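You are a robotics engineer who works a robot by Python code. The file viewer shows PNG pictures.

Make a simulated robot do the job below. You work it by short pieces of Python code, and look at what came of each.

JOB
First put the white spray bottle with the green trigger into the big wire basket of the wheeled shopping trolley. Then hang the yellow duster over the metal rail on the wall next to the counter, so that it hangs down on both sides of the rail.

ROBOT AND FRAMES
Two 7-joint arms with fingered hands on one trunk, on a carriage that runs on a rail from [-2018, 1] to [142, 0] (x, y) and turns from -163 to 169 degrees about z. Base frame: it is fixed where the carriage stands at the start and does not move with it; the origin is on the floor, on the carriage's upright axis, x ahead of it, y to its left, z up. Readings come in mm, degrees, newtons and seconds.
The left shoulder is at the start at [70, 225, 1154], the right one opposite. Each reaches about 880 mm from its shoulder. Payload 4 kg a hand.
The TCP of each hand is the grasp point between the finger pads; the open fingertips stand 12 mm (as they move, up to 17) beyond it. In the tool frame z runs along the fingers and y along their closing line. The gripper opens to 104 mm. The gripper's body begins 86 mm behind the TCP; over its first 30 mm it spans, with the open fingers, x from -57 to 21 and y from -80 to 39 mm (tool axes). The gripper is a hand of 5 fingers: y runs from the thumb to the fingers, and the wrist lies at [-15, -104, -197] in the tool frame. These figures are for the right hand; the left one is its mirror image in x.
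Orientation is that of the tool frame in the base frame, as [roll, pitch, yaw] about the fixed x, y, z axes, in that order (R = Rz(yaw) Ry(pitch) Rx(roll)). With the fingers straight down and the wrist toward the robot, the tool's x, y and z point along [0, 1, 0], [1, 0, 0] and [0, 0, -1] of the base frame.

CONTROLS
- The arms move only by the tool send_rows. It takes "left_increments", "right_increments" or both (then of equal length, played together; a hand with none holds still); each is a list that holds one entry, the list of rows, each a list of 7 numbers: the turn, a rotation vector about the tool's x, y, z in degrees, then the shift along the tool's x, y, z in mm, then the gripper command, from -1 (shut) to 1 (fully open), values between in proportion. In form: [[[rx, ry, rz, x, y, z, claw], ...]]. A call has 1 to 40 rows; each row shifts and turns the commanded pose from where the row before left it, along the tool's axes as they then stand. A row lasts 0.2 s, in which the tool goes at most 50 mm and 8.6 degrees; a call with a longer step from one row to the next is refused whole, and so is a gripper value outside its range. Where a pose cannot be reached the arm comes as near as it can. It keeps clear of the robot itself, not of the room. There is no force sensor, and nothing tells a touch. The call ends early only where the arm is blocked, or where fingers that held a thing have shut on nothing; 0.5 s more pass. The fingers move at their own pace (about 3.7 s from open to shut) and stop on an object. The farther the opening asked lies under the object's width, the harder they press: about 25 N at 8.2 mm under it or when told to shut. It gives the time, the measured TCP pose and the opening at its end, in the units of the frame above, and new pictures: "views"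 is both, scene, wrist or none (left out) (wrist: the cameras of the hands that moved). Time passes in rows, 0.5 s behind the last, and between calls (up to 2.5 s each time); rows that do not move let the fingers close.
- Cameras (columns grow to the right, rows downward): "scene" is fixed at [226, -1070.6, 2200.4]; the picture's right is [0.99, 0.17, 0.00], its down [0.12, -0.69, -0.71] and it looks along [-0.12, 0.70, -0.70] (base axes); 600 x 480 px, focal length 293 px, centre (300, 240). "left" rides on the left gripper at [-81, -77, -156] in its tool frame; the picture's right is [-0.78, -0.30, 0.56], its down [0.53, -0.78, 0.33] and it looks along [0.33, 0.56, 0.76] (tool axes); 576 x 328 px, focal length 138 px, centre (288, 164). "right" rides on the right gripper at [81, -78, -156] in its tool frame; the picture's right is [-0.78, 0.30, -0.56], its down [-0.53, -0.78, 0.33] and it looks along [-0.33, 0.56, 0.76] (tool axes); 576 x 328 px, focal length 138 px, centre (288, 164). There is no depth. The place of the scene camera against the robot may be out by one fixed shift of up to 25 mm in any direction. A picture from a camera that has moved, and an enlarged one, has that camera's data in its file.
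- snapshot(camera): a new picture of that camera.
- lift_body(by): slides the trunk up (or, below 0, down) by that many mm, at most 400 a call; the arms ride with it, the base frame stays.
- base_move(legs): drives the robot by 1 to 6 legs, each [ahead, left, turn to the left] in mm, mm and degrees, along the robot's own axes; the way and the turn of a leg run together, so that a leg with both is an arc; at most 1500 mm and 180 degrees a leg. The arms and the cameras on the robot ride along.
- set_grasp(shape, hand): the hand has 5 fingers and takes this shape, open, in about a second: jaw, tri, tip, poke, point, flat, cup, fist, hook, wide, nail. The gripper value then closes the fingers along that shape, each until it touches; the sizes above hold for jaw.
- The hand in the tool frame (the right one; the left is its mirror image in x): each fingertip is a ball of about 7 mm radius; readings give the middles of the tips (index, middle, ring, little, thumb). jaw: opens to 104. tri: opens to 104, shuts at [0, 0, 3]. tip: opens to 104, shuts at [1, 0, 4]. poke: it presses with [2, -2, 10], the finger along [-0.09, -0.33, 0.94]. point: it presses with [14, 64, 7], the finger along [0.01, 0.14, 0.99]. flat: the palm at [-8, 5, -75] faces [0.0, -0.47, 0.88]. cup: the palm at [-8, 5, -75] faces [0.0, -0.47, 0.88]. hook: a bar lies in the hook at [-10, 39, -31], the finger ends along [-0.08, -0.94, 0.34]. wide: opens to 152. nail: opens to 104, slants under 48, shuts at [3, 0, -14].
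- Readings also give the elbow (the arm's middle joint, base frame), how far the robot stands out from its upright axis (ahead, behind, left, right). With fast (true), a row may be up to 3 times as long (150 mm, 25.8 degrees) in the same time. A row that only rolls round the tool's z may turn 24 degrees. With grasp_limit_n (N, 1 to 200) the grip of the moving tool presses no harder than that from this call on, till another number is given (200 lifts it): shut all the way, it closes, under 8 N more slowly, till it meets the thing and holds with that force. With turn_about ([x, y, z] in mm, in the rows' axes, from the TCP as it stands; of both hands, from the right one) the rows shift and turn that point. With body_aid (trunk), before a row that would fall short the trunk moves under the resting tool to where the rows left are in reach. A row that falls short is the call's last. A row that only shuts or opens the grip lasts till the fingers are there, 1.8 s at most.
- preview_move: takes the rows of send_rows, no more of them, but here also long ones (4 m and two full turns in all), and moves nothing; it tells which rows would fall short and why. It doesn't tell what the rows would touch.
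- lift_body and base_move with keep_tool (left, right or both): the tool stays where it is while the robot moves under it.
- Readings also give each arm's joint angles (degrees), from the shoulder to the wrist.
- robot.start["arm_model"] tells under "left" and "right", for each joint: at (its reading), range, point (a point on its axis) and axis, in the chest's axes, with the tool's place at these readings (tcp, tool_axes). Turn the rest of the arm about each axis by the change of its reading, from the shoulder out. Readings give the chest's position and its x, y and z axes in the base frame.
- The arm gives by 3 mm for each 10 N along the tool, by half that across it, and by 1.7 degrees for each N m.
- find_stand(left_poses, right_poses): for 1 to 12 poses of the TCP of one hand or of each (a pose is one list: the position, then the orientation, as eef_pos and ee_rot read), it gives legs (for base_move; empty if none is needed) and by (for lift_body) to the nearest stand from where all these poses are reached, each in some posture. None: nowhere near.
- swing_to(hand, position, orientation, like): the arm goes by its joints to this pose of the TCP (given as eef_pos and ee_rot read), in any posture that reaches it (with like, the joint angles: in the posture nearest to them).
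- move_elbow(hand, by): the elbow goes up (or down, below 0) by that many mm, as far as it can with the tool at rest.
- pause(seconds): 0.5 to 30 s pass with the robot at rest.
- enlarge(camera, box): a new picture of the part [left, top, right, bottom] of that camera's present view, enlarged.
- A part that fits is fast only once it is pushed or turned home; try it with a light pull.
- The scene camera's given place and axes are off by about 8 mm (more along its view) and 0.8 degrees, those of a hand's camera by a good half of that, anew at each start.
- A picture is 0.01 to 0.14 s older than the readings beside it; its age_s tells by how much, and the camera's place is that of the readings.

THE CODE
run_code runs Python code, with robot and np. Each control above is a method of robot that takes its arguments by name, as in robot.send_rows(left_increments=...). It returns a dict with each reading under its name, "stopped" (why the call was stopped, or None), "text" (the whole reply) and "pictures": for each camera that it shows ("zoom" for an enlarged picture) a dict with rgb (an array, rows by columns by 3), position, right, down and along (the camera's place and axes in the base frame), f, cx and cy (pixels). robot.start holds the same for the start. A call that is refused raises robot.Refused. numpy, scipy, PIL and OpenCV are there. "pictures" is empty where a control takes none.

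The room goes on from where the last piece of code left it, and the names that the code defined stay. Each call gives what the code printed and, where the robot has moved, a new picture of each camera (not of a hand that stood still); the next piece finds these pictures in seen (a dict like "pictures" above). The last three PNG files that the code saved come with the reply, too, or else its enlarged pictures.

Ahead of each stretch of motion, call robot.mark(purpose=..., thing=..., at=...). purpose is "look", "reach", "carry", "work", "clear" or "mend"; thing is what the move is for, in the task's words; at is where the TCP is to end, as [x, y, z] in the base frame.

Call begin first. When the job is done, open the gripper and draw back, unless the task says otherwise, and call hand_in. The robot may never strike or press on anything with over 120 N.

Request:
begin()

```text
The code runs in /workdir/runs/start0.
time_s: 0.0
left_eef_pos: [566.1, 210.3, 1260.4]
left_ee_rot: [180.0, 0.0, 90.0]
left_grip_width: 103.3
left_shape: jaw
left_fingertips: [[-6.3, 58.3, 2.4], [10.8, 58.9, 3.6], [28.4, 60.2, -0.6], [43.4, 57.0, -18.7], [0.3, -58.4, 2.2]]
left_joint angles: [99.5, 34.4, -46.2, 90.0, 65.2, -115.2, 41.2]
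left_elbow: [352.0, 405.7, 1215.3]
right_eef_pos: [359.5, -127.4, 1269.4]
right_ee_rot: [180.0, 0.0, 90.0]
right_grip_width: 103.8
right_shape: jaw
right_fingertips: [[5.7, 58.2, 3.8], [-11.0, 59.2, 4.3], [-28.4, 59.6, 0.0], [-42.4, 56.7, -19.0], [0.2, -58.7, 2.2]]
right_joint angles: [129.1, 40.7, -66.3, 118.5, 104.1, -111.0, 80.8]
right_elbow: [274.7, -434.5, 1330.8]
trunk travel left (down, up): [-649.0, 291.0]
robot x, y, heading: [-1.5, -0.5, 0.1]
stands out: [641.0, 2238.0, 487.0, 507.0]
chest position: [0.2, -0.0, 1153.8]
chest axes: [[1.0, 0.0, 0.0], [0.0, 1.0, 0.0], [0.0, 0.0, 1.0]]
at 0 s; pictures: scene, right, left
```

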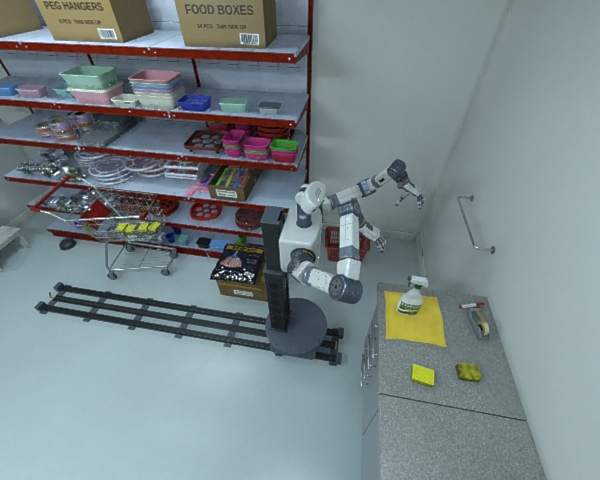

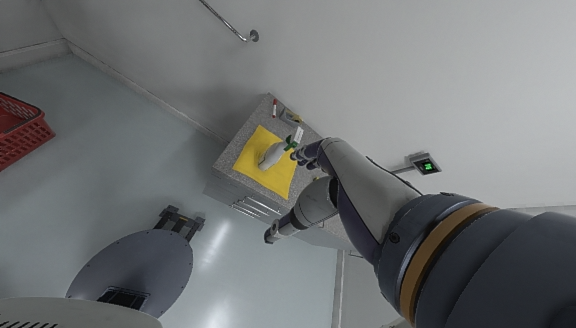

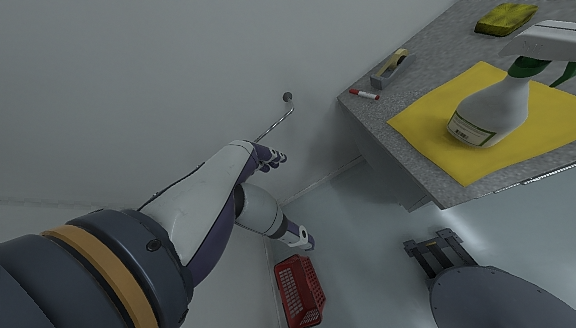

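```python
from PIL import Image
import json
s=robot.start
print(s.keys())
for k,p in s['pictures'].items():
    print(k,{a:(np.round(b,3).tolist() if a!='rgb' else b.shape) for a,b in p.items()})
print(s['arm_model'])
def save(p,n,scale=1):
    im=Image.fromarray(np.asarray(p['rgb']).astype('uint8'))
    if scale!=1: im=im.resize((int(im.width*scale),int(im.height*scale)),Image.LANCZOS)
    im.save(n)
z1=robot.enlarge(camera='scene',box=[370,255,500,365])['pictures']['zoom']
z2=robot.enlarge(camera='scene',box=[20,160,200,290])['pictures']['zoom']
z3=robot.enlarge(camera='scene',box=[430,180,520,270])['pictures']['zoom']
print({a:(np.round(b,3).tolist() if a!='rgb' else b.shape) for a,b in z1.items()})
```

```text
dict_keys(['stopped', 'text', 'time_s', 'left_eef_pos', 'left_ee_rot', 'left_grip_width', 'left_shape', 'left_fingertips', 'left_joint angles', 'left_elbow', 'right_eef_pos', 'right_ee_rot', 'right_grip_width', 'right_shape', 'right_fingertips', 'right_joint angles', 'right_elbow', 'trunk travel left (down, up)', 'robot x, y, heading', 'stands out', 'chest position', 'chest axes', 'pictures', 'arm_model'])
scene {'position': [226.0, -1070.6, 2200.4], 'right': [0.985, 0.172, 0.0], 'down': [0.121, -0.692, -0.712], 'along': [-0.122, 0.702, -0.702], 'f': 293.0, 'cx': 300.0, 'cy': 240.0, 'age_s': 0.073, 'rgb': (480, 600, 3)}
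right {'position': [284.1, -46.9, 1425.2], 'right': [0.295, -0.775, 0.558], 'down': [-0.777, -0.535, -0.332], 'along': [0.556, -0.336, -0.76], 'f': 138.5, 'cx': 288.0, 'cy': 164.0, 'age_s': 0.047, 'rgb': (328, 576, 3)}
left {'position': [487.2, 130.4, 1416.5], 'right': [-0.295, -0.777, -0.557], 'down': [-0.777, 0.534, -0.333], 'along': [0.556, 0.334, -0.761], 'f': 138.5, 'cx': 288.0, 'cy': 164.0, 'age_s': 0.043, 'rgb': (328, 576, 3)}
{'left': {'at': [99.51, 34.42, -46.24, 89.98, 65.16, -115.17, 41.18], 'range': [[-66.0, 170.0], [-23.0, 147.0], [-147.0, 147.0], [2.0, 144.0], [-164.0, 164.0], [-115.0, 115.0], [-172.0, 172.0]], 'point': [[70.0, 155.0, 0.0], [70.0, 225.0, 0.0], [153.0, 282.7, 13.9], [352.3, 405.3, 61.4], [398.2, 355.6, 140.9], [461.0, 226.0, 304.0], [494.0, 226.0, 260.0]], 'axis': [[0.0, -1.0, 0.0], [-0.1653, 0.0, 0.9862], [-0.8135, -0.5653, -0.1364], [0.505, -0.5706, -0.6476], [-0.2886, 0.5955, -0.7497], [-0.526, -0.7529, -0.3956], [-0.6013, 0.0003, 0.799]], 'slides': [False, False, False, False, False, False, False], 'tcp': [565.3, 210.9, 106.7], 'tool_axes': [[-0.0001, 1.0, -0.0004], [1.0, 0.0001, -0.0006], [-0.0006, -0.0004, -1.0]]}, 'right': {'at': [129.14, 40.66, -66.31, 118.49, 104.09, -111.03, 80.8], 'range': [[-66.0, 170.0], [-23.0, 147.0], [-147.0, 147.0], [2.0, 144.0], [-164.0, 164.0], [-115.0, 115.0], [-172.0, 172.0]], 'point': [[70.0, -155.0, 0.0], [70.0, -225.0, 0.0], [130.0, -291.5, 48.9], [274.2, -432.6, 176.6], [276.6, -343.1, 230.1], [255.5, -142.6, 312.0], [288.6, -142.6, 268.1]], 'axis': [[0.0, -1.0, 0.0], [0.6313, 0.0, -0.7755], [0.5883, -0.6515, 0.4789], [-0.7811, -0.3048, 0.5449], [-0.097, 0.9214, 0.3764], [0.7884, -0.1597, 0.5941], [0.6018, 0.0001, -0.7986]], 'slides': [False, False, False, False, False, False, False], 'tcp': [359.9,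 -127.6, 114.8], 'tool_axes': [[-0.0001, 1.0, 0.0], [1.0, 0.0001, 0.0], [0.0, 0.0, -1.0]]}}
{'position': [226.0, -1070.6, 2200.4], 'right': [0.985, 0.172, 0.0], 'down': [0.121, -0.692, -0.712], 'along': [-0.122, 0.702, -0.702], 'f': 1278.5, 'cx': -289.1, 'cy': -65.5, 'age_s': 0.073, 'rgb': (480, 600, 3)}
at 0 s; pictures: 002_zoom.png, 003_zoom.png, 004_zoom.png
```

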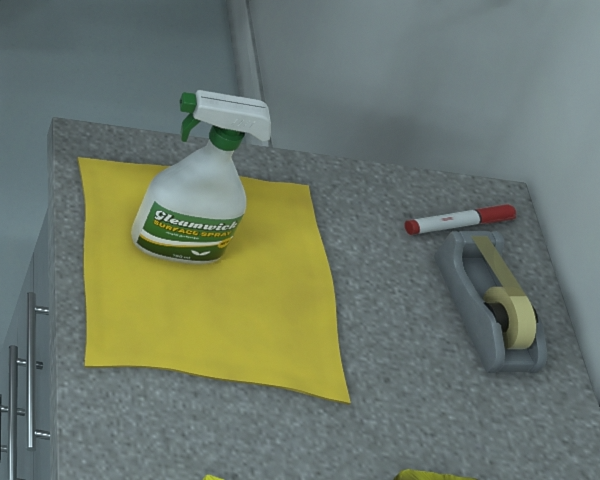

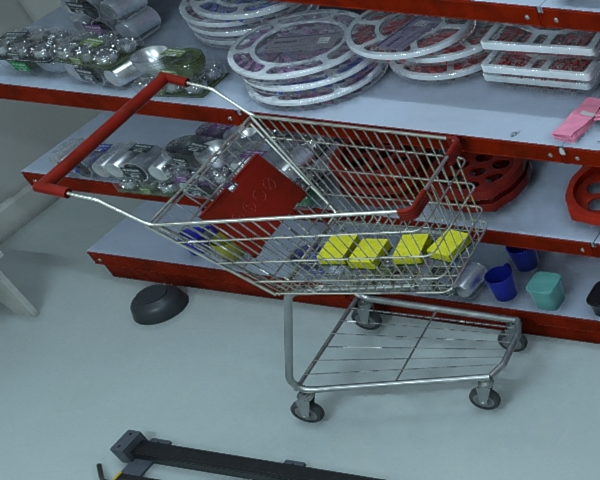

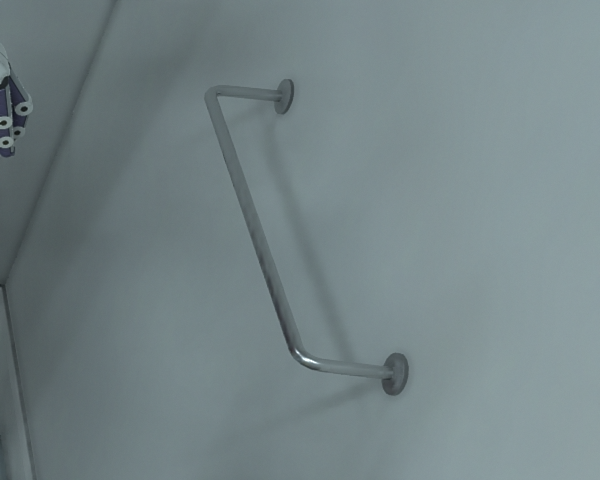

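```python
zr1=robot.enlarge(camera='right',box=[200,80,340,220])['pictures']['zoom']
zl1=robot.enlarge(camera='left',box=[326,0,576,220])['pictures']['zoom']
zr2=robot.enlarge(camera='right',box=[170,0,290,70])['pictures']['zoom']
for z in (zr1,zl1,zr2):print({a:(np.round(b,3).tolist() if a!='rgb' else b.shape) for a,b in z.items()})
```

```text
{'position': [284.1, -46.9, 1425.2], 'right': [0.295, -0.775, 0.558], 'down': [-0.777, -0.535, -0.332], 'along': [0.556, -0.336, -0.76], 'f': 324.5, 'cx': 330.2, 'cy': 196.8, 'age_s': 0.047, 'rgb': (328, 576, 3)}
{'position': [487.2, 130.4, 1416.5], 'right': [-0.295, -0.777, -0.557], 'down': [-0.777, 0.534, -0.333], 'along': [0.556, 0.334, -0.761], 'f': 206.5, 'cx': 146.6, 'cy': 244.5, 'age_s': 0.043, 'rgb': (328, 576, 3)}
{'position': [284.1, -46.9, 1425.2], 'right': [0.295, -0.775, 0.558], 'down': [-0.777, -0.535, -0.332], 'along': [0.556, -0.336, -0.76], 'f': 649.0, 'cx': 559.8, 'cy': 768.5, 'age_s': 0.047, 'rgb': (328, 576, 3)}
at 0 s; pictures: 005_zoom.png, 006_zoom.png, 007_zoom.png
```

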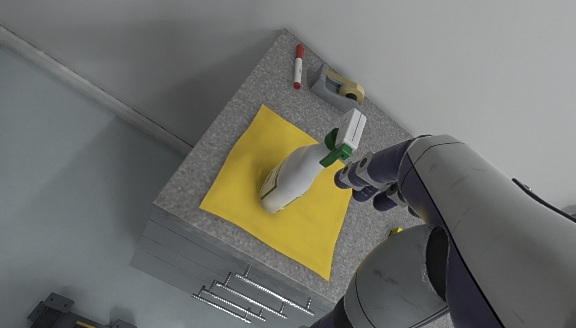

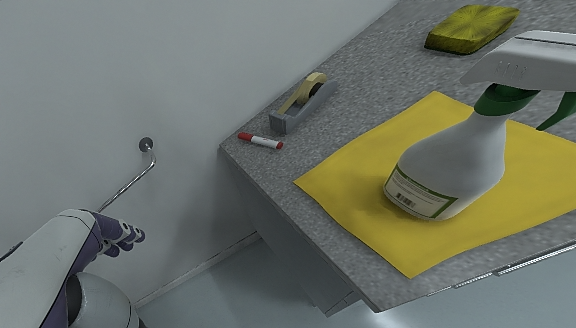

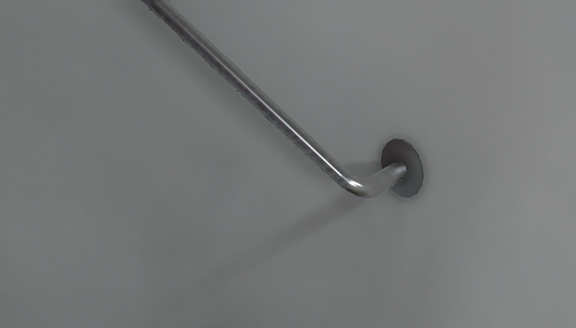

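```python
def ray(p,u,v):
    d=np.array(p['along'])+np.array(p['right'])*(u-p['cx'])/p['f']+np.array(p['down'])*(v-p['cy'])/p['f']
    return np.array(p['position'],float),d/np.linalg.norm(d)
def tri(*obs):
    A=np.zeros((3,3));b=np.zeros(3);rs=[]
    for p,u,v in obs:
        o,d=ray(p,u,v);M=np.eye(3)-np.outer(d,d);A+=M;b+=M@o;rs.append((o,d))
    x=np.linalg.solve(A,b)
    return np.round(x,1),[round(float(np.linalg.norm(np.cross(x-o,d))),1) for o,d in rs]
def onz(p,u,v,z):
    o,d=ray(p,u,v);return np.round(o+d*(z-o[2])/d[2],1)
def onplane(p,u,v,ax,z):
    o,d=ray(p,u,v);return np.round(o+d*(z-o[ax])/d[ax],1)
def proj(p,x):
    q=np.array(x,float)-np.array(p['position']);w=q@np.array(p['along'])
    return np.round([p['cx']+p['f']*(q@np.array(p['right']))/w,p['cy']+p['f']*(q@np.array(p['down']))/w],1)
print('FL',tri((z1,79,157),(zr1,200,208),(zl1,410,279)))
print('FR',tri((z1,309,185),(zr1,263,104),(zl1,293,182)))
print('NR',tri((z1,350,403),(zl1,435,91)))
print('NL',tri((z1,85,365),(zr1,329,281)))
print('cFL',tri((z1,52,118),(zr1,153,202),(zl1,377,312)))
print('cFR',tri((z1,527,182),(zr1,285,28),(zl1,219,146)))
print('flange',tri((z3,396,373),(zr2,402,167),(zl1,146,144)))
print('bend',tri((z3,302,358),(zr2,358,189),(zl1,154,163)))
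print('nozzle',tri((z1,186,102),(zr1,344,153)))
print('pen',tri((z1,412,227),(zr1,297,86),(zl1,280,146)),tri((z1,512,212),(zr1,300,46),(zl1,240,135)))
for n,uv in dict(w1=(308,415),w2=(485,403),w3=(368,324),w4=(513,346)).items(): print(n,onz(z2,*uv,15))
za=robot.enlarge(camera='scene',box=[390,268,440,320])['pictures']['zoom']
zb=robot.enlarge(camera='right',box=[250,120,310,176])['pictures']['zoom']
zc=robot.enlarge(camera='left',box=[436,10,576,160])['pictures']['zoom']
```

```text
FL (array([508.9, -68.5, 886.4]), [6.7, 3.0, 4.7])
FR (array([786.6, -61.4, 881.6]), [6.4, 2.7, 3.8])
NR (array([ 787.7, -342.4,  885.8]), [3.4, 3.4])
NL (array([ 511.5, -346.9,  885.7]), [2.6, 2.6])
cFL (array([481.3,  -2.9, 874.4]), [4.5, 3.4, 5.1])
cFR (array([1059.1,   -2.3,  867.6]), [7.1, 3.6, 3.7])
flange (array([1063.8,  179.1, 1048.3]), [4.3, 3.7, 1.5])
bend (array([ 975.1,  184.7, 1047.4]), [5.3, 4.0, 2.2])
nozzle (array([ 569.9, -170.4, 1136.1]), [3.4, 3.4])
pen (array([ 898.5, -103.3,  882.7]), [5.7, 3.3, 2.5]) (array([1022.7,  -59.8,  882.3]), [4.6, 2.8, 2.6])
w1 [-1806.9   315.2    15. ]
w2 [-1336.2   441.2    15. ]
w3 [-1844.3   667.3    15. ]
w4 [-1361.3   659.     15. ]
at 0 s; pictures: 008_zoom.png, 009_zoom.png, 010_zoom.png
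```

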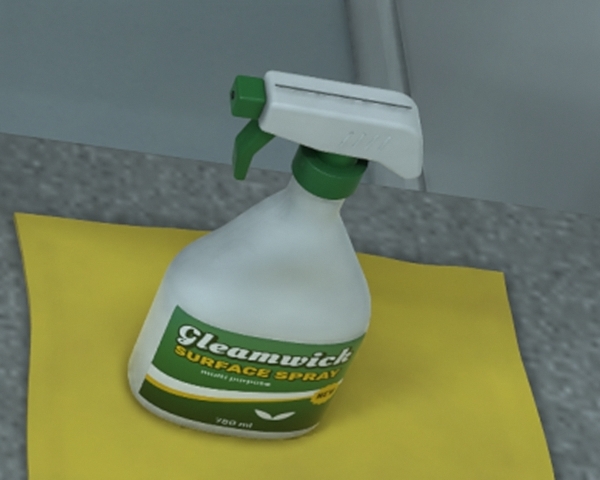

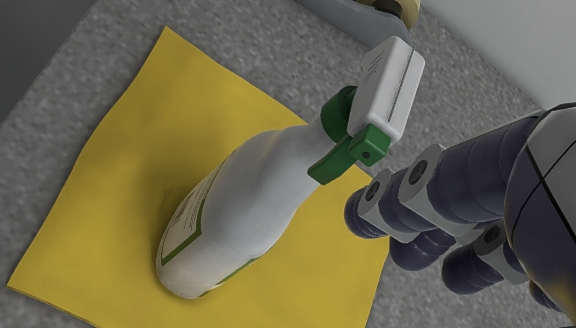

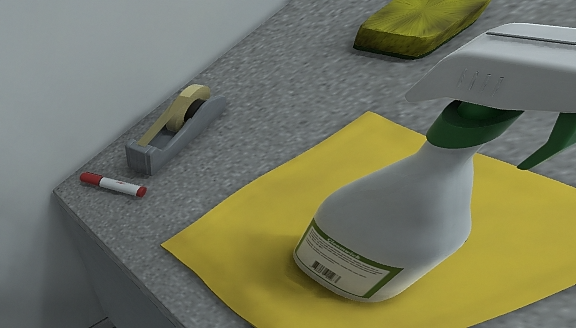

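```python
print('line front',tri((za,275,87),(zb,385,124)))
print('line rear',tri((za,410,107),(zb,414,47),(zc,487,34)),tri((zb,414,47),(zc,487,34)))
print('collar',tri((za,330,172),(zb,343,113),(zc,474,122)),tri((zb,343,113),(zc,474,122)))
print('trig',tri((za,240,177),(zb,316,177),(zc,521,167)),tri((zb,316,177),(zc,521,167)))
print('hole',tri((za,233,95),(zb,366,155)))
print('FL',tri((zb,8,285),(zl1,410,279)))
print('FR',tri((zb,166,26),(zc,161,244)))
print('cFL',tri((zr1,153,202),(zl1,377,312)))
print('cFR',tri((zr1,285,28),(zc,54,190)))
for uv in [(128,385),(150,413),(220,432),(290,438),(322,428)]: print('za',onz(za,*uv,883))
for uv in [(157,265),(170,291),(188,298),(205,294)]: print('zb',onz(zb,*uv,883))
for uv in [(294,255),(310,279),(340,294),(372,302),(400,294)]: print('zc',onz(zc,*uv,883))
zt1=robot.enlarge(camera='scene',box=[85,185,175,257])['pictures']['zoom']
zt2=robot.enlarge(camera='scene',box=[25,170,125,250])['pictures']['zoom']
zt3=robot.enlarge(camera='scene',box=[180,140,440,380])['pictures']['zoom']
```

```text
line front (array([ 582.6, -169.9, 1144.8]), [3.8, 3.8])
line rear (array([ 644. , -171.3, 1145.2]), [5.4, 2.8, 3.2]) (array([ 639.8, -170.4, 1145.9]), [0.8, 0.8])
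collar (array([ 621.1, -170.7, 1090.8]), [5.3, 4.3, 5.8]) (array([ 611.6, -163.8, 1100.2]), [1.3, 1.3])
trig (array([ 581.4, -171.6, 1075.6]), [4.9, 1.2, 3.8]) (array([ 577.8, -170.5, 1076.8]), [1.1, 1.1])
hole (array([ 565.1, -170.2, 1135.6]), [3.4, 3.4])
FL (array([505.5, -68.2, 885.4]), [1.5, 1.5])
FR (array([784. , -62.3, 880.5]), [0.6, 0.6])
cFL (array([479.5,  -3.3, 871.1]), [3.6, 3.6])
cFR (array([1049.9,   -5.6,  872.2]), [1.4, 1.4])
za [ 574.  -173.2  883. ]
za [ 585.  -189.4  883. ]
za [ 622.2 -194.9  883. ]
za [ 659.9 -192.2  883. ]
za [ 677.9 -182.7  883. ]
zb [ 580.5 -151.3  883. ]
zb [ 567.6 -169.2  883. ]
zb [ 570.6 -184.   883. ]
zb [ 581.3 -194.6  883. ]
zc [ 661.  -155.3  883. ]
zc [ 623.7 -143.1  883. ]
zc [ 591.8 -148.2  883. ]
zc [ 568.8 -159.8  883. ]
zc [ 564.2 -181.4  883. ]
at 0 s; pictures: 011_zoom.png, 012_zoom.png, 013_zoom.png
```

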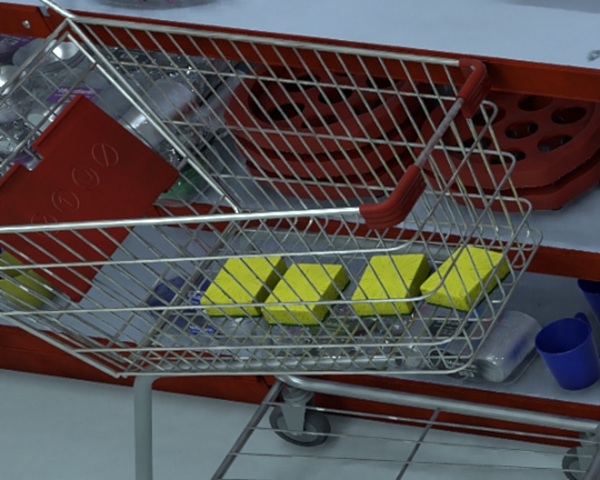

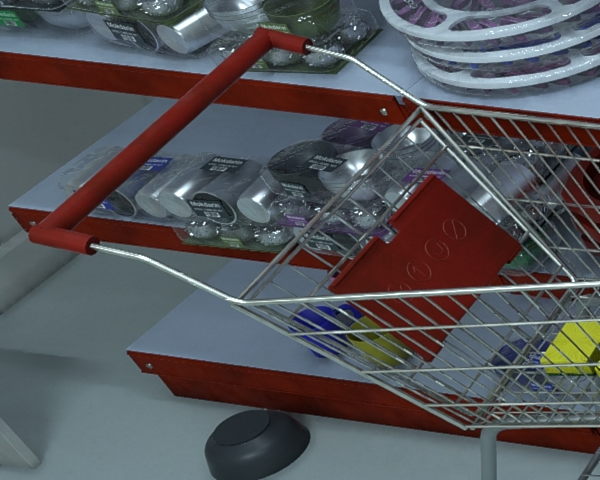

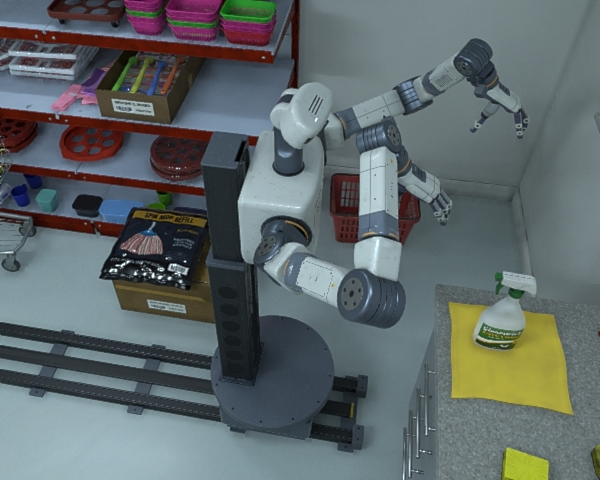

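```python
from scipy.optimize import least_squares
pairs={'frontrim':((zt1,400,215),(zt1,478,68)),'rearrim':((zt2,238,303),(zt2,424,107)),'handle':((zt2,35,237),(zt2,264,35)),
'floorrear':((zt1,120,376),(zt1,240,210)),'rearpiv':((z2,303,391),(z2,363,300)),'frontpiv':((z2,485,379),(z2,512,321))}
for n,(a,b) in pairs.items():
    print(n)
    zs={'frontrim':[750,800,850,900],'rearrim':[800,850,900,950],'handle':[900,950,1000,1050],'floorrear':[400,450,500,550],'rearpiv':[100,120,140],'frontpiv':[100,120,140]}[n]
    for z in zs:
        A=onz(*a,z);B=onz(*b,z);d=B-A
        print('  ',z,A[:2],B[:2],'mid',((A+B)/2)[:2].round(),'w',np.linalg.norm(d).round(),'ang',np.degrees(np.arctan2(d[1],d[0])).round(1))
S=s['pictures']['scene']
print('shelf base',onz(z2,115,278,0),onz(z2,598,343,0))
print('rail track',onz(S,40,310,0),onz(S,58,290,0),onz(S,336,364,0),onz(S,337,337,0))
print('wall corner',onz(S,417,238,0))
print('far flange',onplane(z3,285,96,0,1064),onplane(z3,396,373,0,1064),onz(z3,212,94,1048),onz(z3,298,358,1048))
for uv in [(408,97),(440,62),(480,45),(480,103),(540,110),(575,112),(575,60),(500,62)]: print(uv,onplane(zc,*uv,1,-156))
for uv in [(262,125),(270,105),(300,143),(370,158),(405,178),(420,170),(410,128)]: print(uv,onplane(za,*uv,1,-185))
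zt4=robot.enlarge(camera='scene',box=[95,235,185,290])['pictures']['zoom']
zt5=robot.enlarge(camera='scene',box=[108,205,168,250])['pictures']['zoom']
```

```text
frontrim
   750 [-1238.5   419.3] [-1296.9   698. ] mid [-1268.   559.] w 285.0 ang 101.8
   800 [-1188.1   368. ] [-1244.4   637.1] mid [-1216.   503.] w 275.0 ang 101.8
   850 [-1137.6   316.6] [-1191.9   576.1] mid [-1165.   446.] w 265.0 ang 101.8
   900 [-1087.1   265.2] [-1139.4   515.1] mid [-1113.   390.] w 255.0 ang 101.8
rearrim
   800 [-1745.9   233.3] [-1797.1   645.3] mid [-1772.   439.] w 415.0 ang 97.1
   850 [-1675.5   186.7] [-1724.9   584. ] mid [-1700.   385.] w 400.0 ang 97.1
   900 [-1605.1   140.2] [-1652.7   522.7] mid [-1629.   331.] w 385.0 ang 97.1
   950 [-1534.7    93.6] [-1580.4   461.5] mid [-1558.   278.] w 371.0 ang 97.1
handle
   900 [-1928.1   204.3] [-1978.3   638. ] mid [-1953.   421.] w 437.0 ang 96.6
   950 [-1845.2   155.3] [-1893.6   572.3] mid [-1869.   364.] w 420.0 ang 96.6
   1000 [-1762.4   106.3] [-1808.8   506.6] mid [-1786.   306.] w 403.0 ang 96.6
   1050 [-1679.6    57.3] [-1724.1   440.9] mid [-1702.   249.] w 386.0 ang 96.6
floorrear
   400 [-1775.7   416.6] [-1823.2   749.7] mid [-1799.   583.] w 336.0 ang 98.1
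   450 [-1720.1   375.3] [-1766.3   699.2] mid [-1743.   537.] w 327.0 ang 98.1
   500 [-1664.5   334. ] [-1709.4   648.6] mid [-1687.   491.] w 318.0 ang 98.1
   550 [-1608.9   292.7] [-1652.5   598.1] mid [-1631.   445.] w 308.0 ang 98.1
rearpiv
   100 [-1793.6   335. ] [-1836.6   688.6] mid [-1815.   512.] w 356.0 ang 96.9
   120 [-1774.3   321.6] [-1817.    671.9] mid [-1796.   497.] w 353.0 ang 96.9
   140 [-1755.1   308.2] [-1797.3   655.1] mid [-1776.   482.] w 349.0 ang 96.9
frontpiv
   100 [-1317.9   462.1] [-1349.8   684.4] mid [-1334.   573.] w 225.0 ang 98.2
   120 [-1303.2   447.5] [-1334.8   667.7] mid [-1319.   558.] w 222.0 ang 98.2
   140 [-1288.5   432.9] [-1319.8   651. ] mid [-1304.   542.] w 220.0 ang 98.2
shelf base [-2787.5   725.8     0. ] [-1123.3   726.9     0. ]
rail track [-2215.8  -102.4     0. ] [-2220.2   109.1     0. ] [ 334.8 -127.5    0. ] [324.2  89.4   0. ]
wall corner [1078.3 1375.6    0. ]
far flange [1064.   650.4 1055.6] [1064.   179.6 1053.3] [ 982.   650.6 1048. ] [ 975.   190.7 1048. ]
(408, 97) [ 649.5 -156.  1113.6]
(440, 62) [ 644.9 -156.  1140.2]
(480, 45) [ 632.2 -156.  1153.7]
(480, 103) [ 613.  -156.  1122.5]
(540, 110) [ 588.  -156.  1127.4]
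(575, 112) [ 576.1 -156.  1130.9]
(575, 60) [ 593.1 -156.  1155. ]
(500, 62) [ 618.7 -156.  1147.2]
(262, 125) [ 580.2 -185.  1136.9]
(270, 105) [ 579.9 -185.  1152.6]
(300, 143) [ 600.8 -185.  1127.1]
(370, 158) [ 635.2 -185.  1122.8]
(405, 178) [ 655.2 -185.  1111.1]
(420, 170) [ 660.  -185.  1118.8]
(410, 128) [ 646.3 -185.  1149.4]
at 0 s; pictures: 014_zoom.png, 015_zoom.png
```

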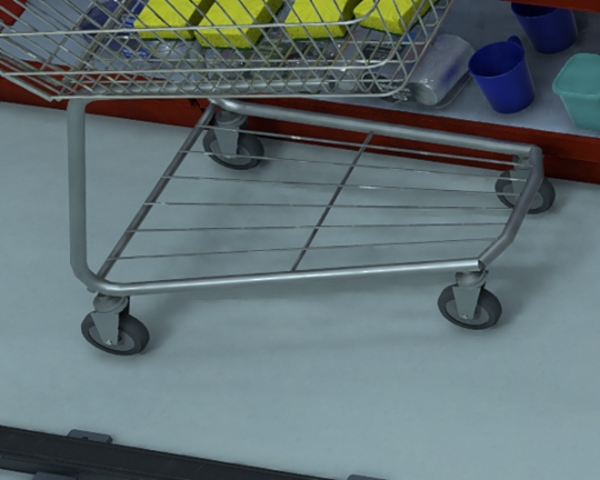

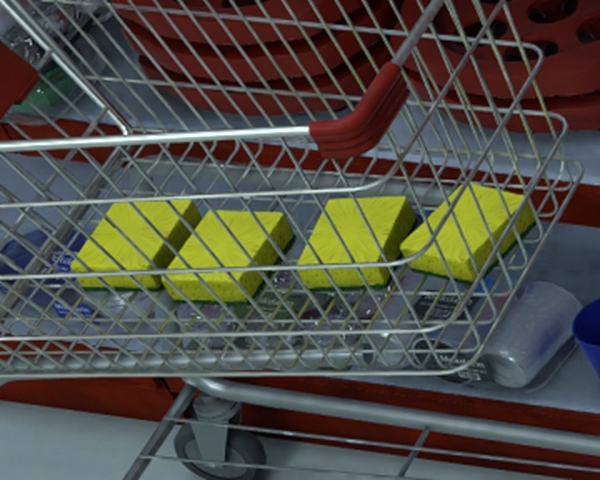

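```python
from scipy.spatial.transform import Rotation as Rot, Slerp
from scipy.interpolate import CubicSpline, PchipInterpolator
last=dict(robot.start)
def R_(rpy): return Rot.from_euler('xyz',rpy,degrees=True)
def cur(h): return np.array(last[h+'_eef_pos'],float),R_(last[h+'_ee_rot'])
def upd(r,show=True):
    global last
    last={**last,**r}
    if show:
        for k in ['stopped','time_s','left_eef_pos','left_ee_rot','left_grip_width','left_joint angles','left_elbow','right_eef_pos','right_ee_rot','right_grip_width','right_joint angles','right_elbow','robot x, y, heading','chest position']:
            if k in r: print(k,r[k])
    return r
def rows_from(poses,gs):
    rows=[]
    for (p0,r0),(p1,r1),g in zip(poses[:-1],poses[1:],gs):
        rows.append([*map(float,(r0.inv()*r1).as_rotvec(degrees=True)),*map(float,r0.inv().apply(p1-p0)),float(g)])
    return rows
def path(start,wps,n=None,v=35,w=6.5):
    P=[np.array(start[0],float)]+[np.array(p,float) for p,_ in wps];Rs=[start[1]]+[r if isinstance(r,Rot) else R_(r) for _,r in wps]
    t=[0]
    for i in range(1,len(P)):
        t.append(t[-1]+max(np.linalg.norm(P[i]-P[i-1])/v,np.degrees((Rs[i-1].inv()*Rs[i]).magnitude())/w,1e-3))
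    if n is None: n=int(np.ceil(t[-1]))+2
    vel=np.minimum(1,np.minimum(np.arange(1,n+1),np.arange(n,0,-1))/3.0)
    u=np.clip(np.r_[0,np.cumsum(vel)]/vel.sum()*t[-1],0,t[-1])
    f=PchipInterpolator(t,np.array(P));sl=Slerp(t,Rot.concatenate(Rs))
    return [(f(x),sl(x)) for x in u]
def G(wmm): return float(np.clip(wmm/104*2-1,-1,1))
def mk(h,wps,g,g0=None,**k):
    ps=path(cur(h),wps,**k);n=len(ps)-1
    gs=np.full(n,g) if g0 is None else np.linspace(g0,g,n+1)[1:]
    return rows_from(ps,gs)
rows=mk('left',[([605,-60,1245],[180,0,25]),([615,-170,1205],[180,0,0])],G(75))
print(len(rows))
r=robot.preview_move(left_increments=[rows]);print(r['text'])
rows=mk('left',[([605,-60,1245],[180,0,25]),([615,-170,1205],[180,0,0]),([615,-170,1135],[180,0,0])],G(75))
r=robot.preview_move(left_increments=[rows]);print(r)
for q in [[(72,265),(112,202),(192,199),(148,265)],[(163,275),(205,211),(287,212),(240,275)],[(297,265),(328,197),(407,196),(378,265)],[(403,247),(470,183),(532,195),(465,262)]]:
    print([onz(zt5,*uv,515)[:2].round().tolist() for uv in q])
print([onz(zt5,*uv,485)[:2].round().tolist() for uv in [(0,380),(450,372),(485,345),(582,170),(130,135)]])
```

```text
16
left hand would fall short: row 15, 16 (row 15: the arm is stretched; short by 18.0 mm and 4.0 degrees; the last pose is in reach with the trunk moved by 50.0 mm; with body_aid the robot looks for a place from which the rows are in reach)
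left fingertips at the last pose, as now bent (base frame): [[608.0, -227.0, 1203.0], [625.0, -228.0, 1202.0], [642.0, -229.0, 1206.0], [657.0, -226.0, 1225.0], [614.0, -110.0, 1204.0]]
{'stopped': None, 'text': 'left hand would fall short: row 14, 15 (row 14: the arm is stretched; short by 11.0 mm and 2.0 degrees; another posture of the arm reaches the last pose; with body_aid the robot looks for a place from which the rows are in reach)\nleft fingertips at the last pose, as now bent (base frame): [[608.0, -228.0, 1133.0], [625.0, -229.0, 1132.0], [642.0, -230.0, 1136.0], [657.0, -227.0, 1155.0], [614.0, -111.0, 1134.0]]', 'left hand would fall short': 'row 14, 15 (row 14: the arm is stretched; short by 11.0 mm and 2.0 degrees; another posture of the arm reaches the last pose; with body_aid the robot looks for a place from which the rows are in reach)', 'left fingertips at the last pose, as now bent (base frame)': [[608.0, -228.0, 1133.0], [625.0, -229.0, 1132.0], [642.0, -230.0, 1136.0], [657.0, -227.0, 1155.0], [614.0, -111.0, 1134.0]], 'pictures': {}}
[[-1634.0, 463.0], [-1650.0, 542.0], [-1583.0, 558.0], [-1571.0, 474.0]]
[[-1551.0, 465.0], [-1563.0, 546.0], [-1492.0, 557.0], [-1486.0, 476.0]]
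[[-1446.0, 496.0], [-1468.0, 581.0], [-1401.0, 594.0], [-1378.0, 508.0]]
[[-1370.0, 532.0], [-1356.0, 619.0], [-1295.0, 614.0], [-1308.0, 524.0]]
[[-1640.0, 352.0], [-1277.0, 425.0], [-1265.0, 460.0], [-1295.0, 683.0], [-1722.0, 657.0]]
at 0 s; pictures: scene
```

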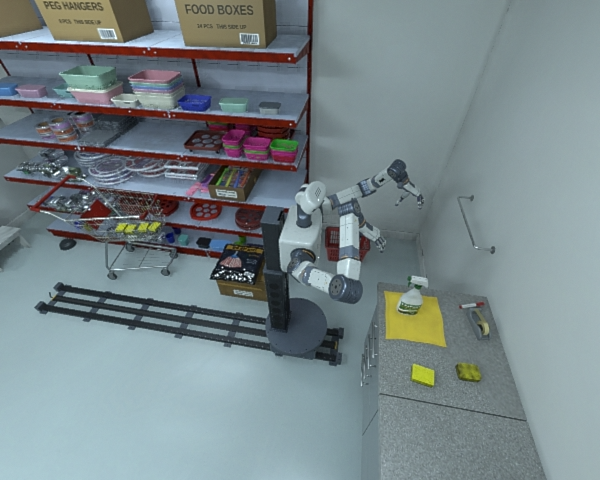

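```python
AM=robot.start['arm_model']
def fk(h,q,pts=False):
    m=AM[h];R=np.eye(3);t=np.zeros(3);P=[]
    for i in range(7):
        a=np.array(m['axis'][i]);a=a/np.linalg.norm(a);p=np.array(m['point'][i])
        P.append(R@p+t)
        Ri=Rot.from_rotvec(a*np.radians(q[i]-m['at'][i])).as_matrix()
        t=t+R@(p-Ri@p);R=R@Ri
    T=R@np.array(m['tool_axes']).T
    out=(R@np.array(m['tcp'])+t,Rot.from_matrix(T))
    return out+(np.array(P),) if pts else out
def ik(h,p,r,q0,chest=(0,0,1154),head=0):
    H=Rot.from_euler('z',head,degrees=True)
    p=H.inv().apply(np.array(p,float)-np.array(chest));r=H.inv()*(r if isinstance(r,Rot) else R_(r))
    lo,hi=np.array(AM[h]['range']).T
    q0=np.clip(q0,lo+.01,hi-.01)
    def f(q):
        a,b=fk(h,q);return np.r_[a-p,(r.inv()*b).as_rotvec(degrees=True)*4,(q-q0)*0.02]
    o=least_squares(f,q0,bounds=(lo,hi));e=f(o.x)
    P=H.apply(fk(h,o.x,True)[2])+np.array(chest)
    return o.x.round(1),round(np.linalg.norm(e[:3]),1),round(np.linalg.norm(e[3:6])/4,1),P[3].round(),P[5].round()
qL=last['left_joint angles'];qR=last['right_joint angles']
for dz in (0,80,130,180):
    print(dz)
    for z in (1205,1135): print('  pick',ik('left',[615,-170,z],[180,0,0],qL,(0,0,1154+dz)))
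    for z in (1100,740): print('  place',ik('left',[-1560,420,z],[180,0,8],qL,(-1950,0,1154+dz)))
print(robot.find_stand(left_poses=[[615,-170,1205,180,0,0],[615,-170,1135,180,0,0]]))
for uv in [(5,178),(0,140),(0,103),(0,47)]: print(onplane(S,*uv,1,715))
for uv in [(300,206),(295,168),(300,122),(297,57)]: print(onplane(S,*uv,1,715),onplane(S,*uv,1,800))
print('upright',[onplane(S,*uv,0,-80) for uv in [(311,0),(308,180)]])
zs=robot.enlarge(camera='scene',box=[0,0,340,270])['pictures']['zoom']
```

```text
0
  pick (array([111.1, -23. , -42. ,   7.2,  83.9, -90.4, -52.3]), np.float64(8.7), np.float64(2.1), array([ 352.,   80., 1279.]), array([ 616.,  -58., 1397.]))
  pick (array([ 98.7, -19.6, -40.7,  22. ,  77.2, -89.6, -47.8]), np.float64(0.1), np.float64(0.0), array([ 380.,   99., 1217.]), array([ 630.,  -65., 1332.]))
  place (array([  39. ,   70.4,    2.7,   98.3,  116.2, -115. ,  -49.2]), np.float64(0.0), np.float64(0.0), array([-1793.,   546.,  1079.]), array([-1560.,   526.,  1297.]))
  place (array([ 34.3,  81.1, -65.2,  91.4, 124.6, -55.3, -95.5]), np.float64(0.0), np.float64(0.0), array([-1833.,   558.,  1101.]), array([-1560.,   526.,   937.]))
80
  pick (array([ 96.6, -18.6, -41.6,  25.1,  77.2, -89.2, -46.6]), np.float64(0.1), np.float64(0.0), array([ 384.,  104., 1285.]), array([ 630.,  -65., 1402.]))
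  pick (array([ 86.1, -14.6, -46.3,  37.1,  76.4, -85.5, -43.8]), np.float64(0.0), np.float64(0.0), array([ 396.,  126., 1226.]), array([ 630.,  -66., 1332.]))
  place (array([ 81.6,  92.1, -71.1, 102.7, 127.4, -87.1, -68.8]), np.float64(0.0), np.float64(0.0), array([-1872.,   565.,  1239.]), array([-1560.,   526.,  1297.]))
  place (array([ -2.3,  46.9,  -0.4,  80.4,  85.1, -82.1, -94.6]), np.float64(0.0), np.float64(0.0), array([-1869.,   473.,  1001.]), array([-1560.,   526.,   937.]))
130
  pick (array([ 88.7, -15.4, -45.2,  34.7,  76.7, -86.7, -44. ]), np.float64(0.0), np.float64(0.0), array([ 394.,  121., 1291.]), array([ 630.,  -66., 1402.]))
  pick (array([ 80.4, -13. , -48.8,  40.7,  75.5, -82.2, -44.2]), np.float64(0.0), np.float64(0.0), array([ 396.,  134., 1243.]), array([ 630.,  -66., 1332.]))
  place (array([  13.6,   55.8,   20.4,  103.7,   99.5, -115. ,  -59.3]), np.float64(0.0), np.float64(0.0), array([-1818.,   510.,  1108.]), array([-1560.,   526.,  1297.]))
  place (array([   1.5,   47.4,  -10.5,   71.3,   88.8,  -74.7, -100.9]), np.float64(0.0), np.float64(0.0), array([-1854.,   473.,  1052.]), array([-1560.,   526.,   937.]))
180
  pick (array([ 82.6, -13.5, -47.9,  39.6,  75.9, -83.5, -43.9]), np.float64(0.0), np.float64(0.0), array([ 396.,  131., 1305.]), array([ 630.,  -66., 1402.]))
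  pick (array([ 75.6, -12.2, -50.9,  41.8,  74.5, -78.6, -46. ]), np.float64(0.0), np.float64(0.0), array([ 392.,  138., 1264.]), array([ 630.,  -66., 1332.]))
  place (array([ 74.3,  92.7, -81.3, 103.4, 125.6, -73.2, -78.9]), np.float64(0.0), np.float64(0.0), array([-1875.,   566.,  1336.]), array([-1560.,   526.,  1297.]))
  place (array([   6.3,   44. ,  -16.6,   59.9,   89.8,  -71.2, -108.5]), np.float64(0.0), np.float64(0.0), array([-1834.,   457.,  1089.]), array([-1560.,   526.,   937.]))
{'stopped': None, 'text': 'legs: [[142.5, 0.0, 0.0]]\nby: 100.0', 'legs': [[142.5, 0.0, 0.0]], 'by': 100.0, 'pictures': {}}
[-2790.4   715.    741.5]
[-2522.9   715.   1124.3]
[-2272.2   715.   1424.2]
[-1977.6   715.   1776.5]
[-85.8 715.  785.9] [-100.6  800.   718.6]
[-121.4  715.  1117. ] [-137.9  800.  1065.5]
[ -85.7  715.  1444. ] [-100.6  800.  1408. ]
[-102.1  715.  1794.6] [-117.8  800.  1775.3]
upright [array([ -80. , 1044.5, 2003.5]), array([ -80. , 1085.8,  786. ])]
at 0 s; pictures: scene, 020_zoom.png
```

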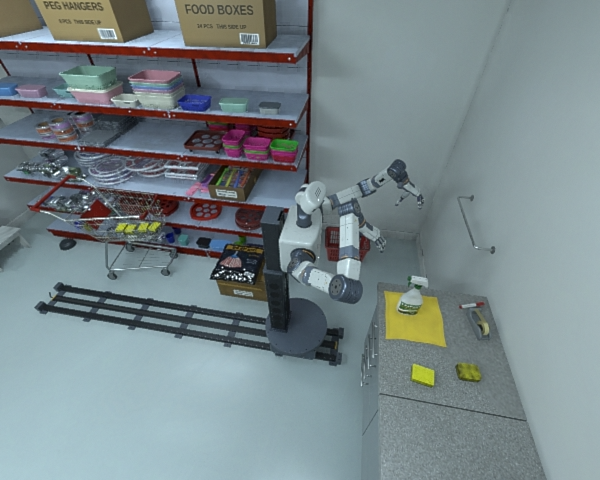

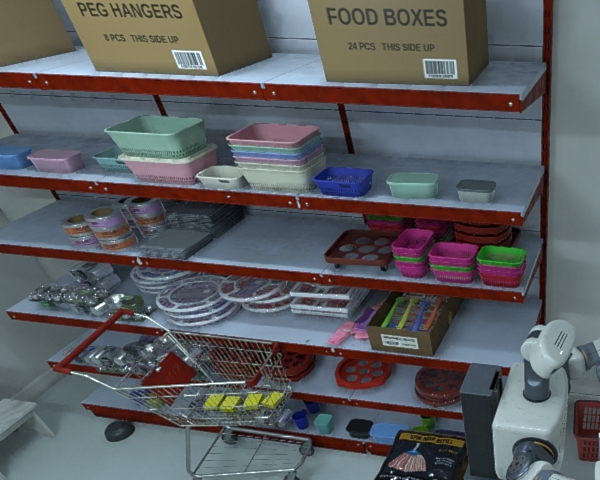

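```python
robot.mark(purpose='reach',thing='white spray bottle with the green trigger',at=[615,-170,1135])
upd(robot.lift_body(by=110))
rows=mk('left',[([610,-70,1265],[180,0,22]),([615,-170,1190],[180,0,0])],G(72))
r=robot.preview_move(left_increments=[rows]);print(r['text'])
if 'fall short' not in r['text'] or 'would fall short: no' in r['text'].lower():
    r=upd(robot.send_rows(left_increments=[rows],views='both'))
```

```text
stopped None
time_s 1.9
left_eef_pos [566.0, 210.7, 1370.5]
left_ee_rot [-179.9, 0.0, 90.0]
left_grip_width 103.3
left_joint angles [99.3, 34.5, -46.1, 90.2, 65.0, -115.2, 41.2]
left_elbow [355.8, 406.9, 1324.9]
right_eef_pos [361.1, -127.7, 1378.5]
right_ee_rot [180.0, 0.0, 90.0]
right_grip_width 103.8
right_joint angles [129.1, 40.8, -66.3, 118.7, 104.1, -111.0, 80.9]
right_elbow [273.4, -435.1, 1442.7]
robot x, y, heading [-1.5, -0.5, 0.1]
chest position [0.4, -0.9, 1264.9]
every row is in reach
left fingertips at the last pose, as now bent (base frame): [[609.0, -228.0, 1188.0], [626.0, -229.0, 1187.0], [643.0, -230.0, 1191.0], [658.0, -227.0, 1210.0], [615.0, -111.0, 1189.0]]
stopped None
time_s 5.7
left_eef_pos [615.2, -171.2, 1191.1]
left_ee_rot [179.9, 0.1, -0.2]
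left_grip_width 73.2
left_joint angles [95.7, -11.8, -68.2, 33.8, 101.7, -79.3, -44.1]
left_elbow [395.7, 136.3, 1303.8]
right_eef_pos [359.4, -127.4, 1379.4]
right_ee_rot [180.0, 0.0, 90.0]
right_grip_width 103.8
right_joint angles [129.2, 40.7, -66.3, 118.5, 104.2, -111.1, 80.8]
right_elbow [273.4, -435.1, 1442.7]
robot x, y, heading [-1.5, -0.5, 0.1]
chest position [-0.7, -0.2, 1264.3]
at 6 s; pictures: scene, right, left
```

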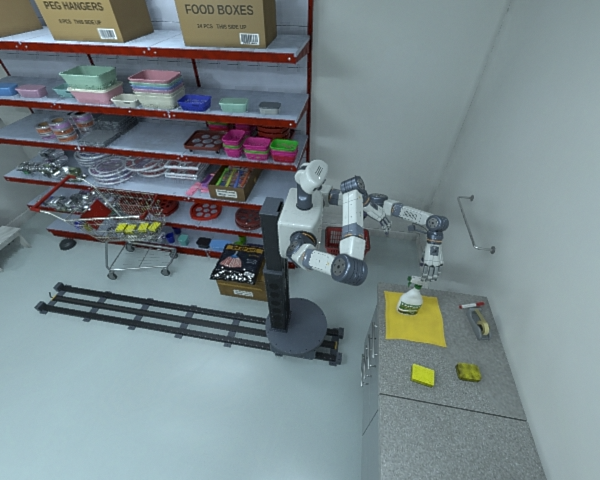

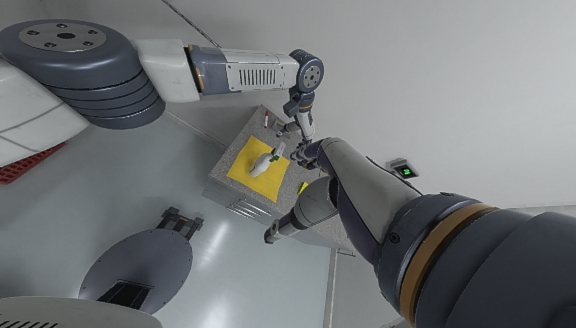

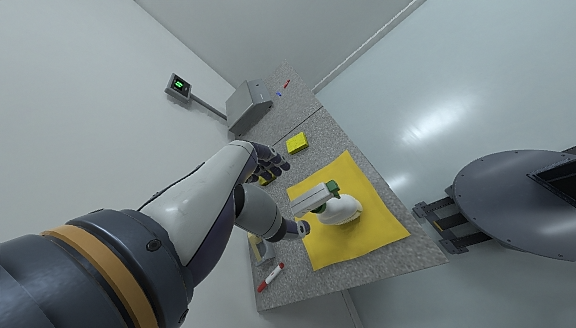

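```python
print(last['left_fingertips'])
L1=seen['left']
zd=robot.enlarge(camera='left',box=[250,140,390,250])['pictures']['zoom']
ze=robot.enlarge(camera='right',box=[250,115,310,175])['pictures']['zoom']
zf=robot.enlarge(camera='scene',box=[395,245,455,315])['pictures']['zoom']
for z in (zd,ze,zf):print(proj(z,[581,-170,1145]),proj(z,[640,-170.5,1146]))
```

```text
[[-6.0, 43.6, 4.7], [11.2, 43.1, 3.9], [27.5, 44.5, -0.1], [42.4, 46.0, -14.0], [0.2, -44.5, 3.4]]
[294.9 136.1] [203.3 185.9]
[280.  214.3] [309.2 152.5]
[205.6 225.3] [298.6 237.2]
at 6 s; pictures: 026_zoom.png, 027_zoom.png, 028_zoom.png
```

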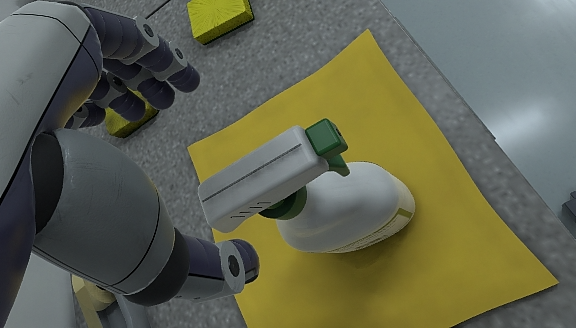

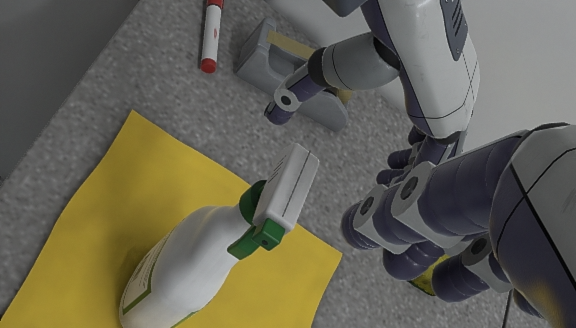

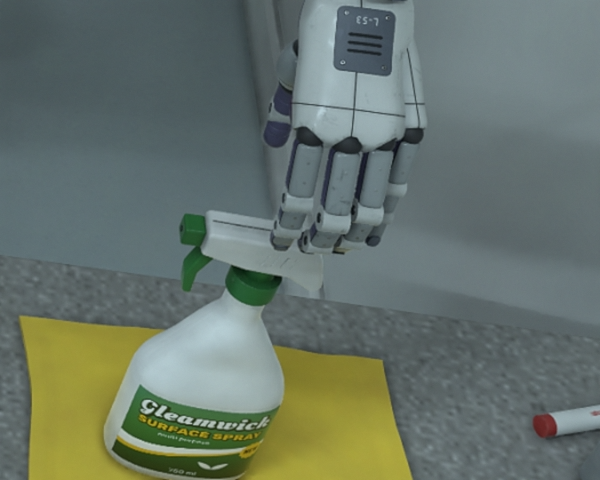

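```python
def tips(h):
    p,r=cur(h);return p+r.apply(np.array(last[h+'_fingertips']))
for t in tips('left'): print(t.round(),proj(zd,t),proj(ze,t),proj(zf,t))
print(tri((zd,302,145),(zb,385,124),(ze,282,215)))
print(tri((zd,203,200),(zc,487,34)),tri((zd,203,200),(zb,414,47),(zc,487,34),(ze,309,152)))
print('trig',tri((zd,347,174),(zb,316,177),(zc,521,167)))
print('FL',tri((zd,559,284),(zl1,410,279),(zb,8,285)))
print('NL',tri((zd,368,29),(zr1,329,281),(z1,85,365)))
print('NR',tri((zd,188,147),(zc,368,111),(ze,342,255)))
for uv in [(297,125),(322,165),(198,186),(210,225)]: print(onz(zd,*uv,1141))
```

```text
[ 609. -215. 1186.] [182.   70.7] [379.8 196.6] [275.8 246. ]
[ 626. -214. 1187.] [156.5  88.1] [386.7 177.3] [304.4 248.5]
[ 643. -216. 1191.] [128.7  99.5] [397.9 159. ] [333.7 250. ]
[ 657. -217. 1205.] [ 89.8 104.2] [417.8 136. ] [366.  241.6]
[ 616. -127. 1188.] [229.5 247.1] [277.6 108.8] [270.6 140.9]
(array([ 581.1, -169.6, 1142.4]), [4.3, 2.1, 2.9])
(array([ 635.5, -159.4, 1157.2]), [1.2, 1.2]) (array([ 640.4, -168.3, 1146.4]), [5.5, 2.2, 1.9, 1.9])
trig (array([ 575.9, -163.8, 1081.7]), [6.8, 5.9, 1.0])
FL (array([505.2, -64.4, 891.8]), [5.2, 0.9, 4.8])
NL (array([ 510.5, -344.2,  883. ]), [5.2, 3.8, 4.1])
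NR (array([ 779.7, -333.6,  890.4]), [5.8, 3.5, 4.1])
[ 578.3 -176.3 1141. ]
[ 576.4 -151.9 1141. ]
[ 646.  -173.9 1141. ]
[ 646.4 -151.2 1141. ]
at 6 s; pictures: none, as the robot has not moved
```

```python
rows=mk('left',[([614,-169,1134],[180,0,0])],G(60),G(72),n=4)
rows+= [[0,0,0,0,0,0,-1]]*2
r=upd(robot.send_rows(left_increments=[rows],views='both'))
print(last['left_fingertips'])
zd=robot.enlarge(camera='left',box=[220,120,380,250])['pictures']['zoom']
ze=robot.enlarge(camera='right',box=[250,115,310,175])['pictures']['zoom']
zf=robot.enlarge(camera='scene',box=[390,250,450,320])['pictures']['zoom']
```

```text
stopped None
time_s 9.1
left_eef_pos [613.8, -167.9, 1133.5]
left_ee_rot [179.9, 0.0, 0.1]
left_grip_width 16.4
left_joint angles [93.2, -7.4, -81.1, 41.4, 110.6, -70.2, -43.9]
left_elbow [404.6, 159.6, 1287.6]
right_eef_pos [359.5, -127.5, 1379.4]
right_ee_rot [180.0, 0.0, 90.0]
right_grip_width 103.8
right_joint angles [129.1, 40.7, -66.3, 118.7, 104.1, -111.0, 80.9]
right_elbow [273.4, -434.5, 1442.2]
robot x, y, heading [-1.5, -0.5, 0.1]
chest position [0.6, -0.4, 1264.8]
[[-5.5, 15.5, 4.3], [11.2, 16.2, 4.5], [26.9, 15.5, 0.0], [43.1, 12.3, -12.0], [-0.6, -17.9, 3.2]]
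at 9 s; pictures: scene, left, 030_zoom.png, 031_zoom.png, 032_zoom.png
```

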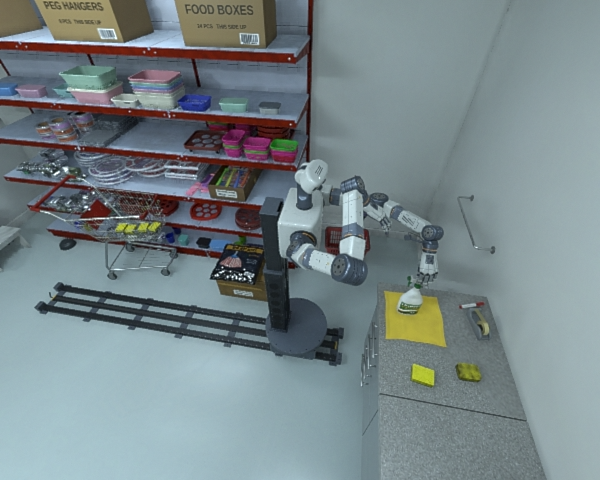

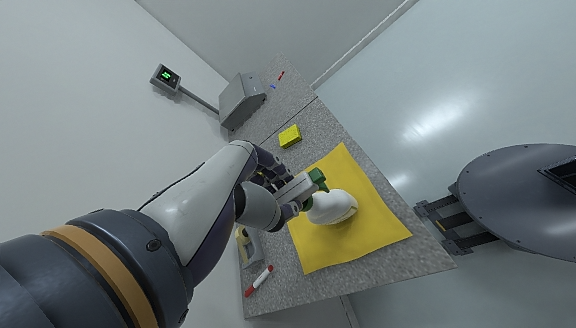

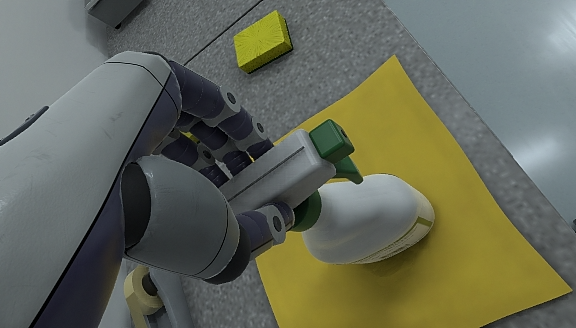

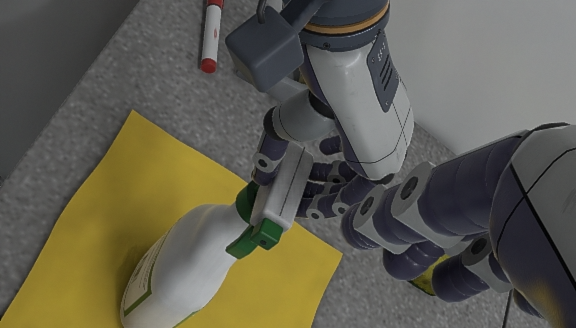

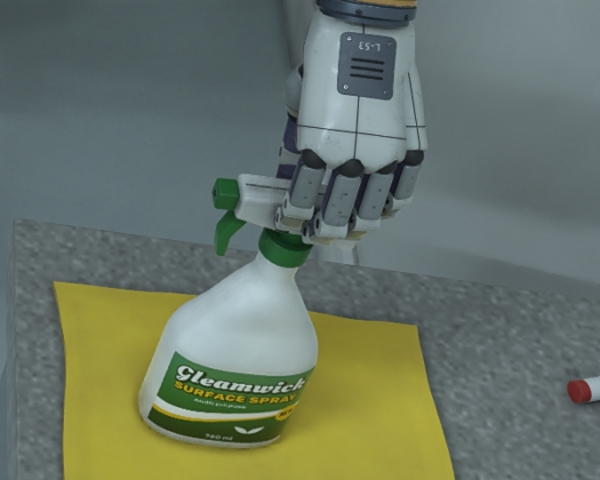

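```python
zd_hold=zd
robot.mark(purpose='carry',thing='white spray bottle with the green trigger',at=[-1560,415,740])
rows=mk('left',[([612,-165,1183],[180,0,0])],-1,n=4)
r=upd(robot.send_rows(left_increments=[rows],views='both'))
print(last['left_fingertips'])
zd=robot.enlarge(camera='left',box=[220,120,380,250])['pictures']['zoom']
zf=robot.enlarge(camera='scene',box=[390,250,450,320])['pictures']['zoom']
```

```text
stopped None
time_s 10.9
left_eef_pos [612.0, -163.9, 1182.3]
left_ee_rot [-180.0, -0.1, 0.3]
left_grip_width 14.9
left_joint angles [98.4, -7.7, -80.8, 39.6, 113.9, -73.7, -43.0]
left_elbow [398.4, 159.2, 1315.3]
right_eef_pos [361.1, -127.8, 1378.5]
right_ee_rot [-179.9, 0.0, 90.0]
right_grip_width 103.8
right_joint angles [129.2, 40.7, -66.3, 118.6, 104.1, -111.0, 80.8]
right_elbow [272.3, -433.0, 1443.9]
robot x, y, heading [-1.5, -0.5, 0.1]
chest position [1.4, -0.7, 1265.2]
[[-5.5, 15.5, 4.3], [11.3, 14.6, 3.5], [28.3, 14.7, -0.2], [43.1, 12.3, -12.0], [-0.6, -17.9, 3.2]]
at 11 s; pictures: scene, left, 035_zoom.png, 036_zoom.png
```

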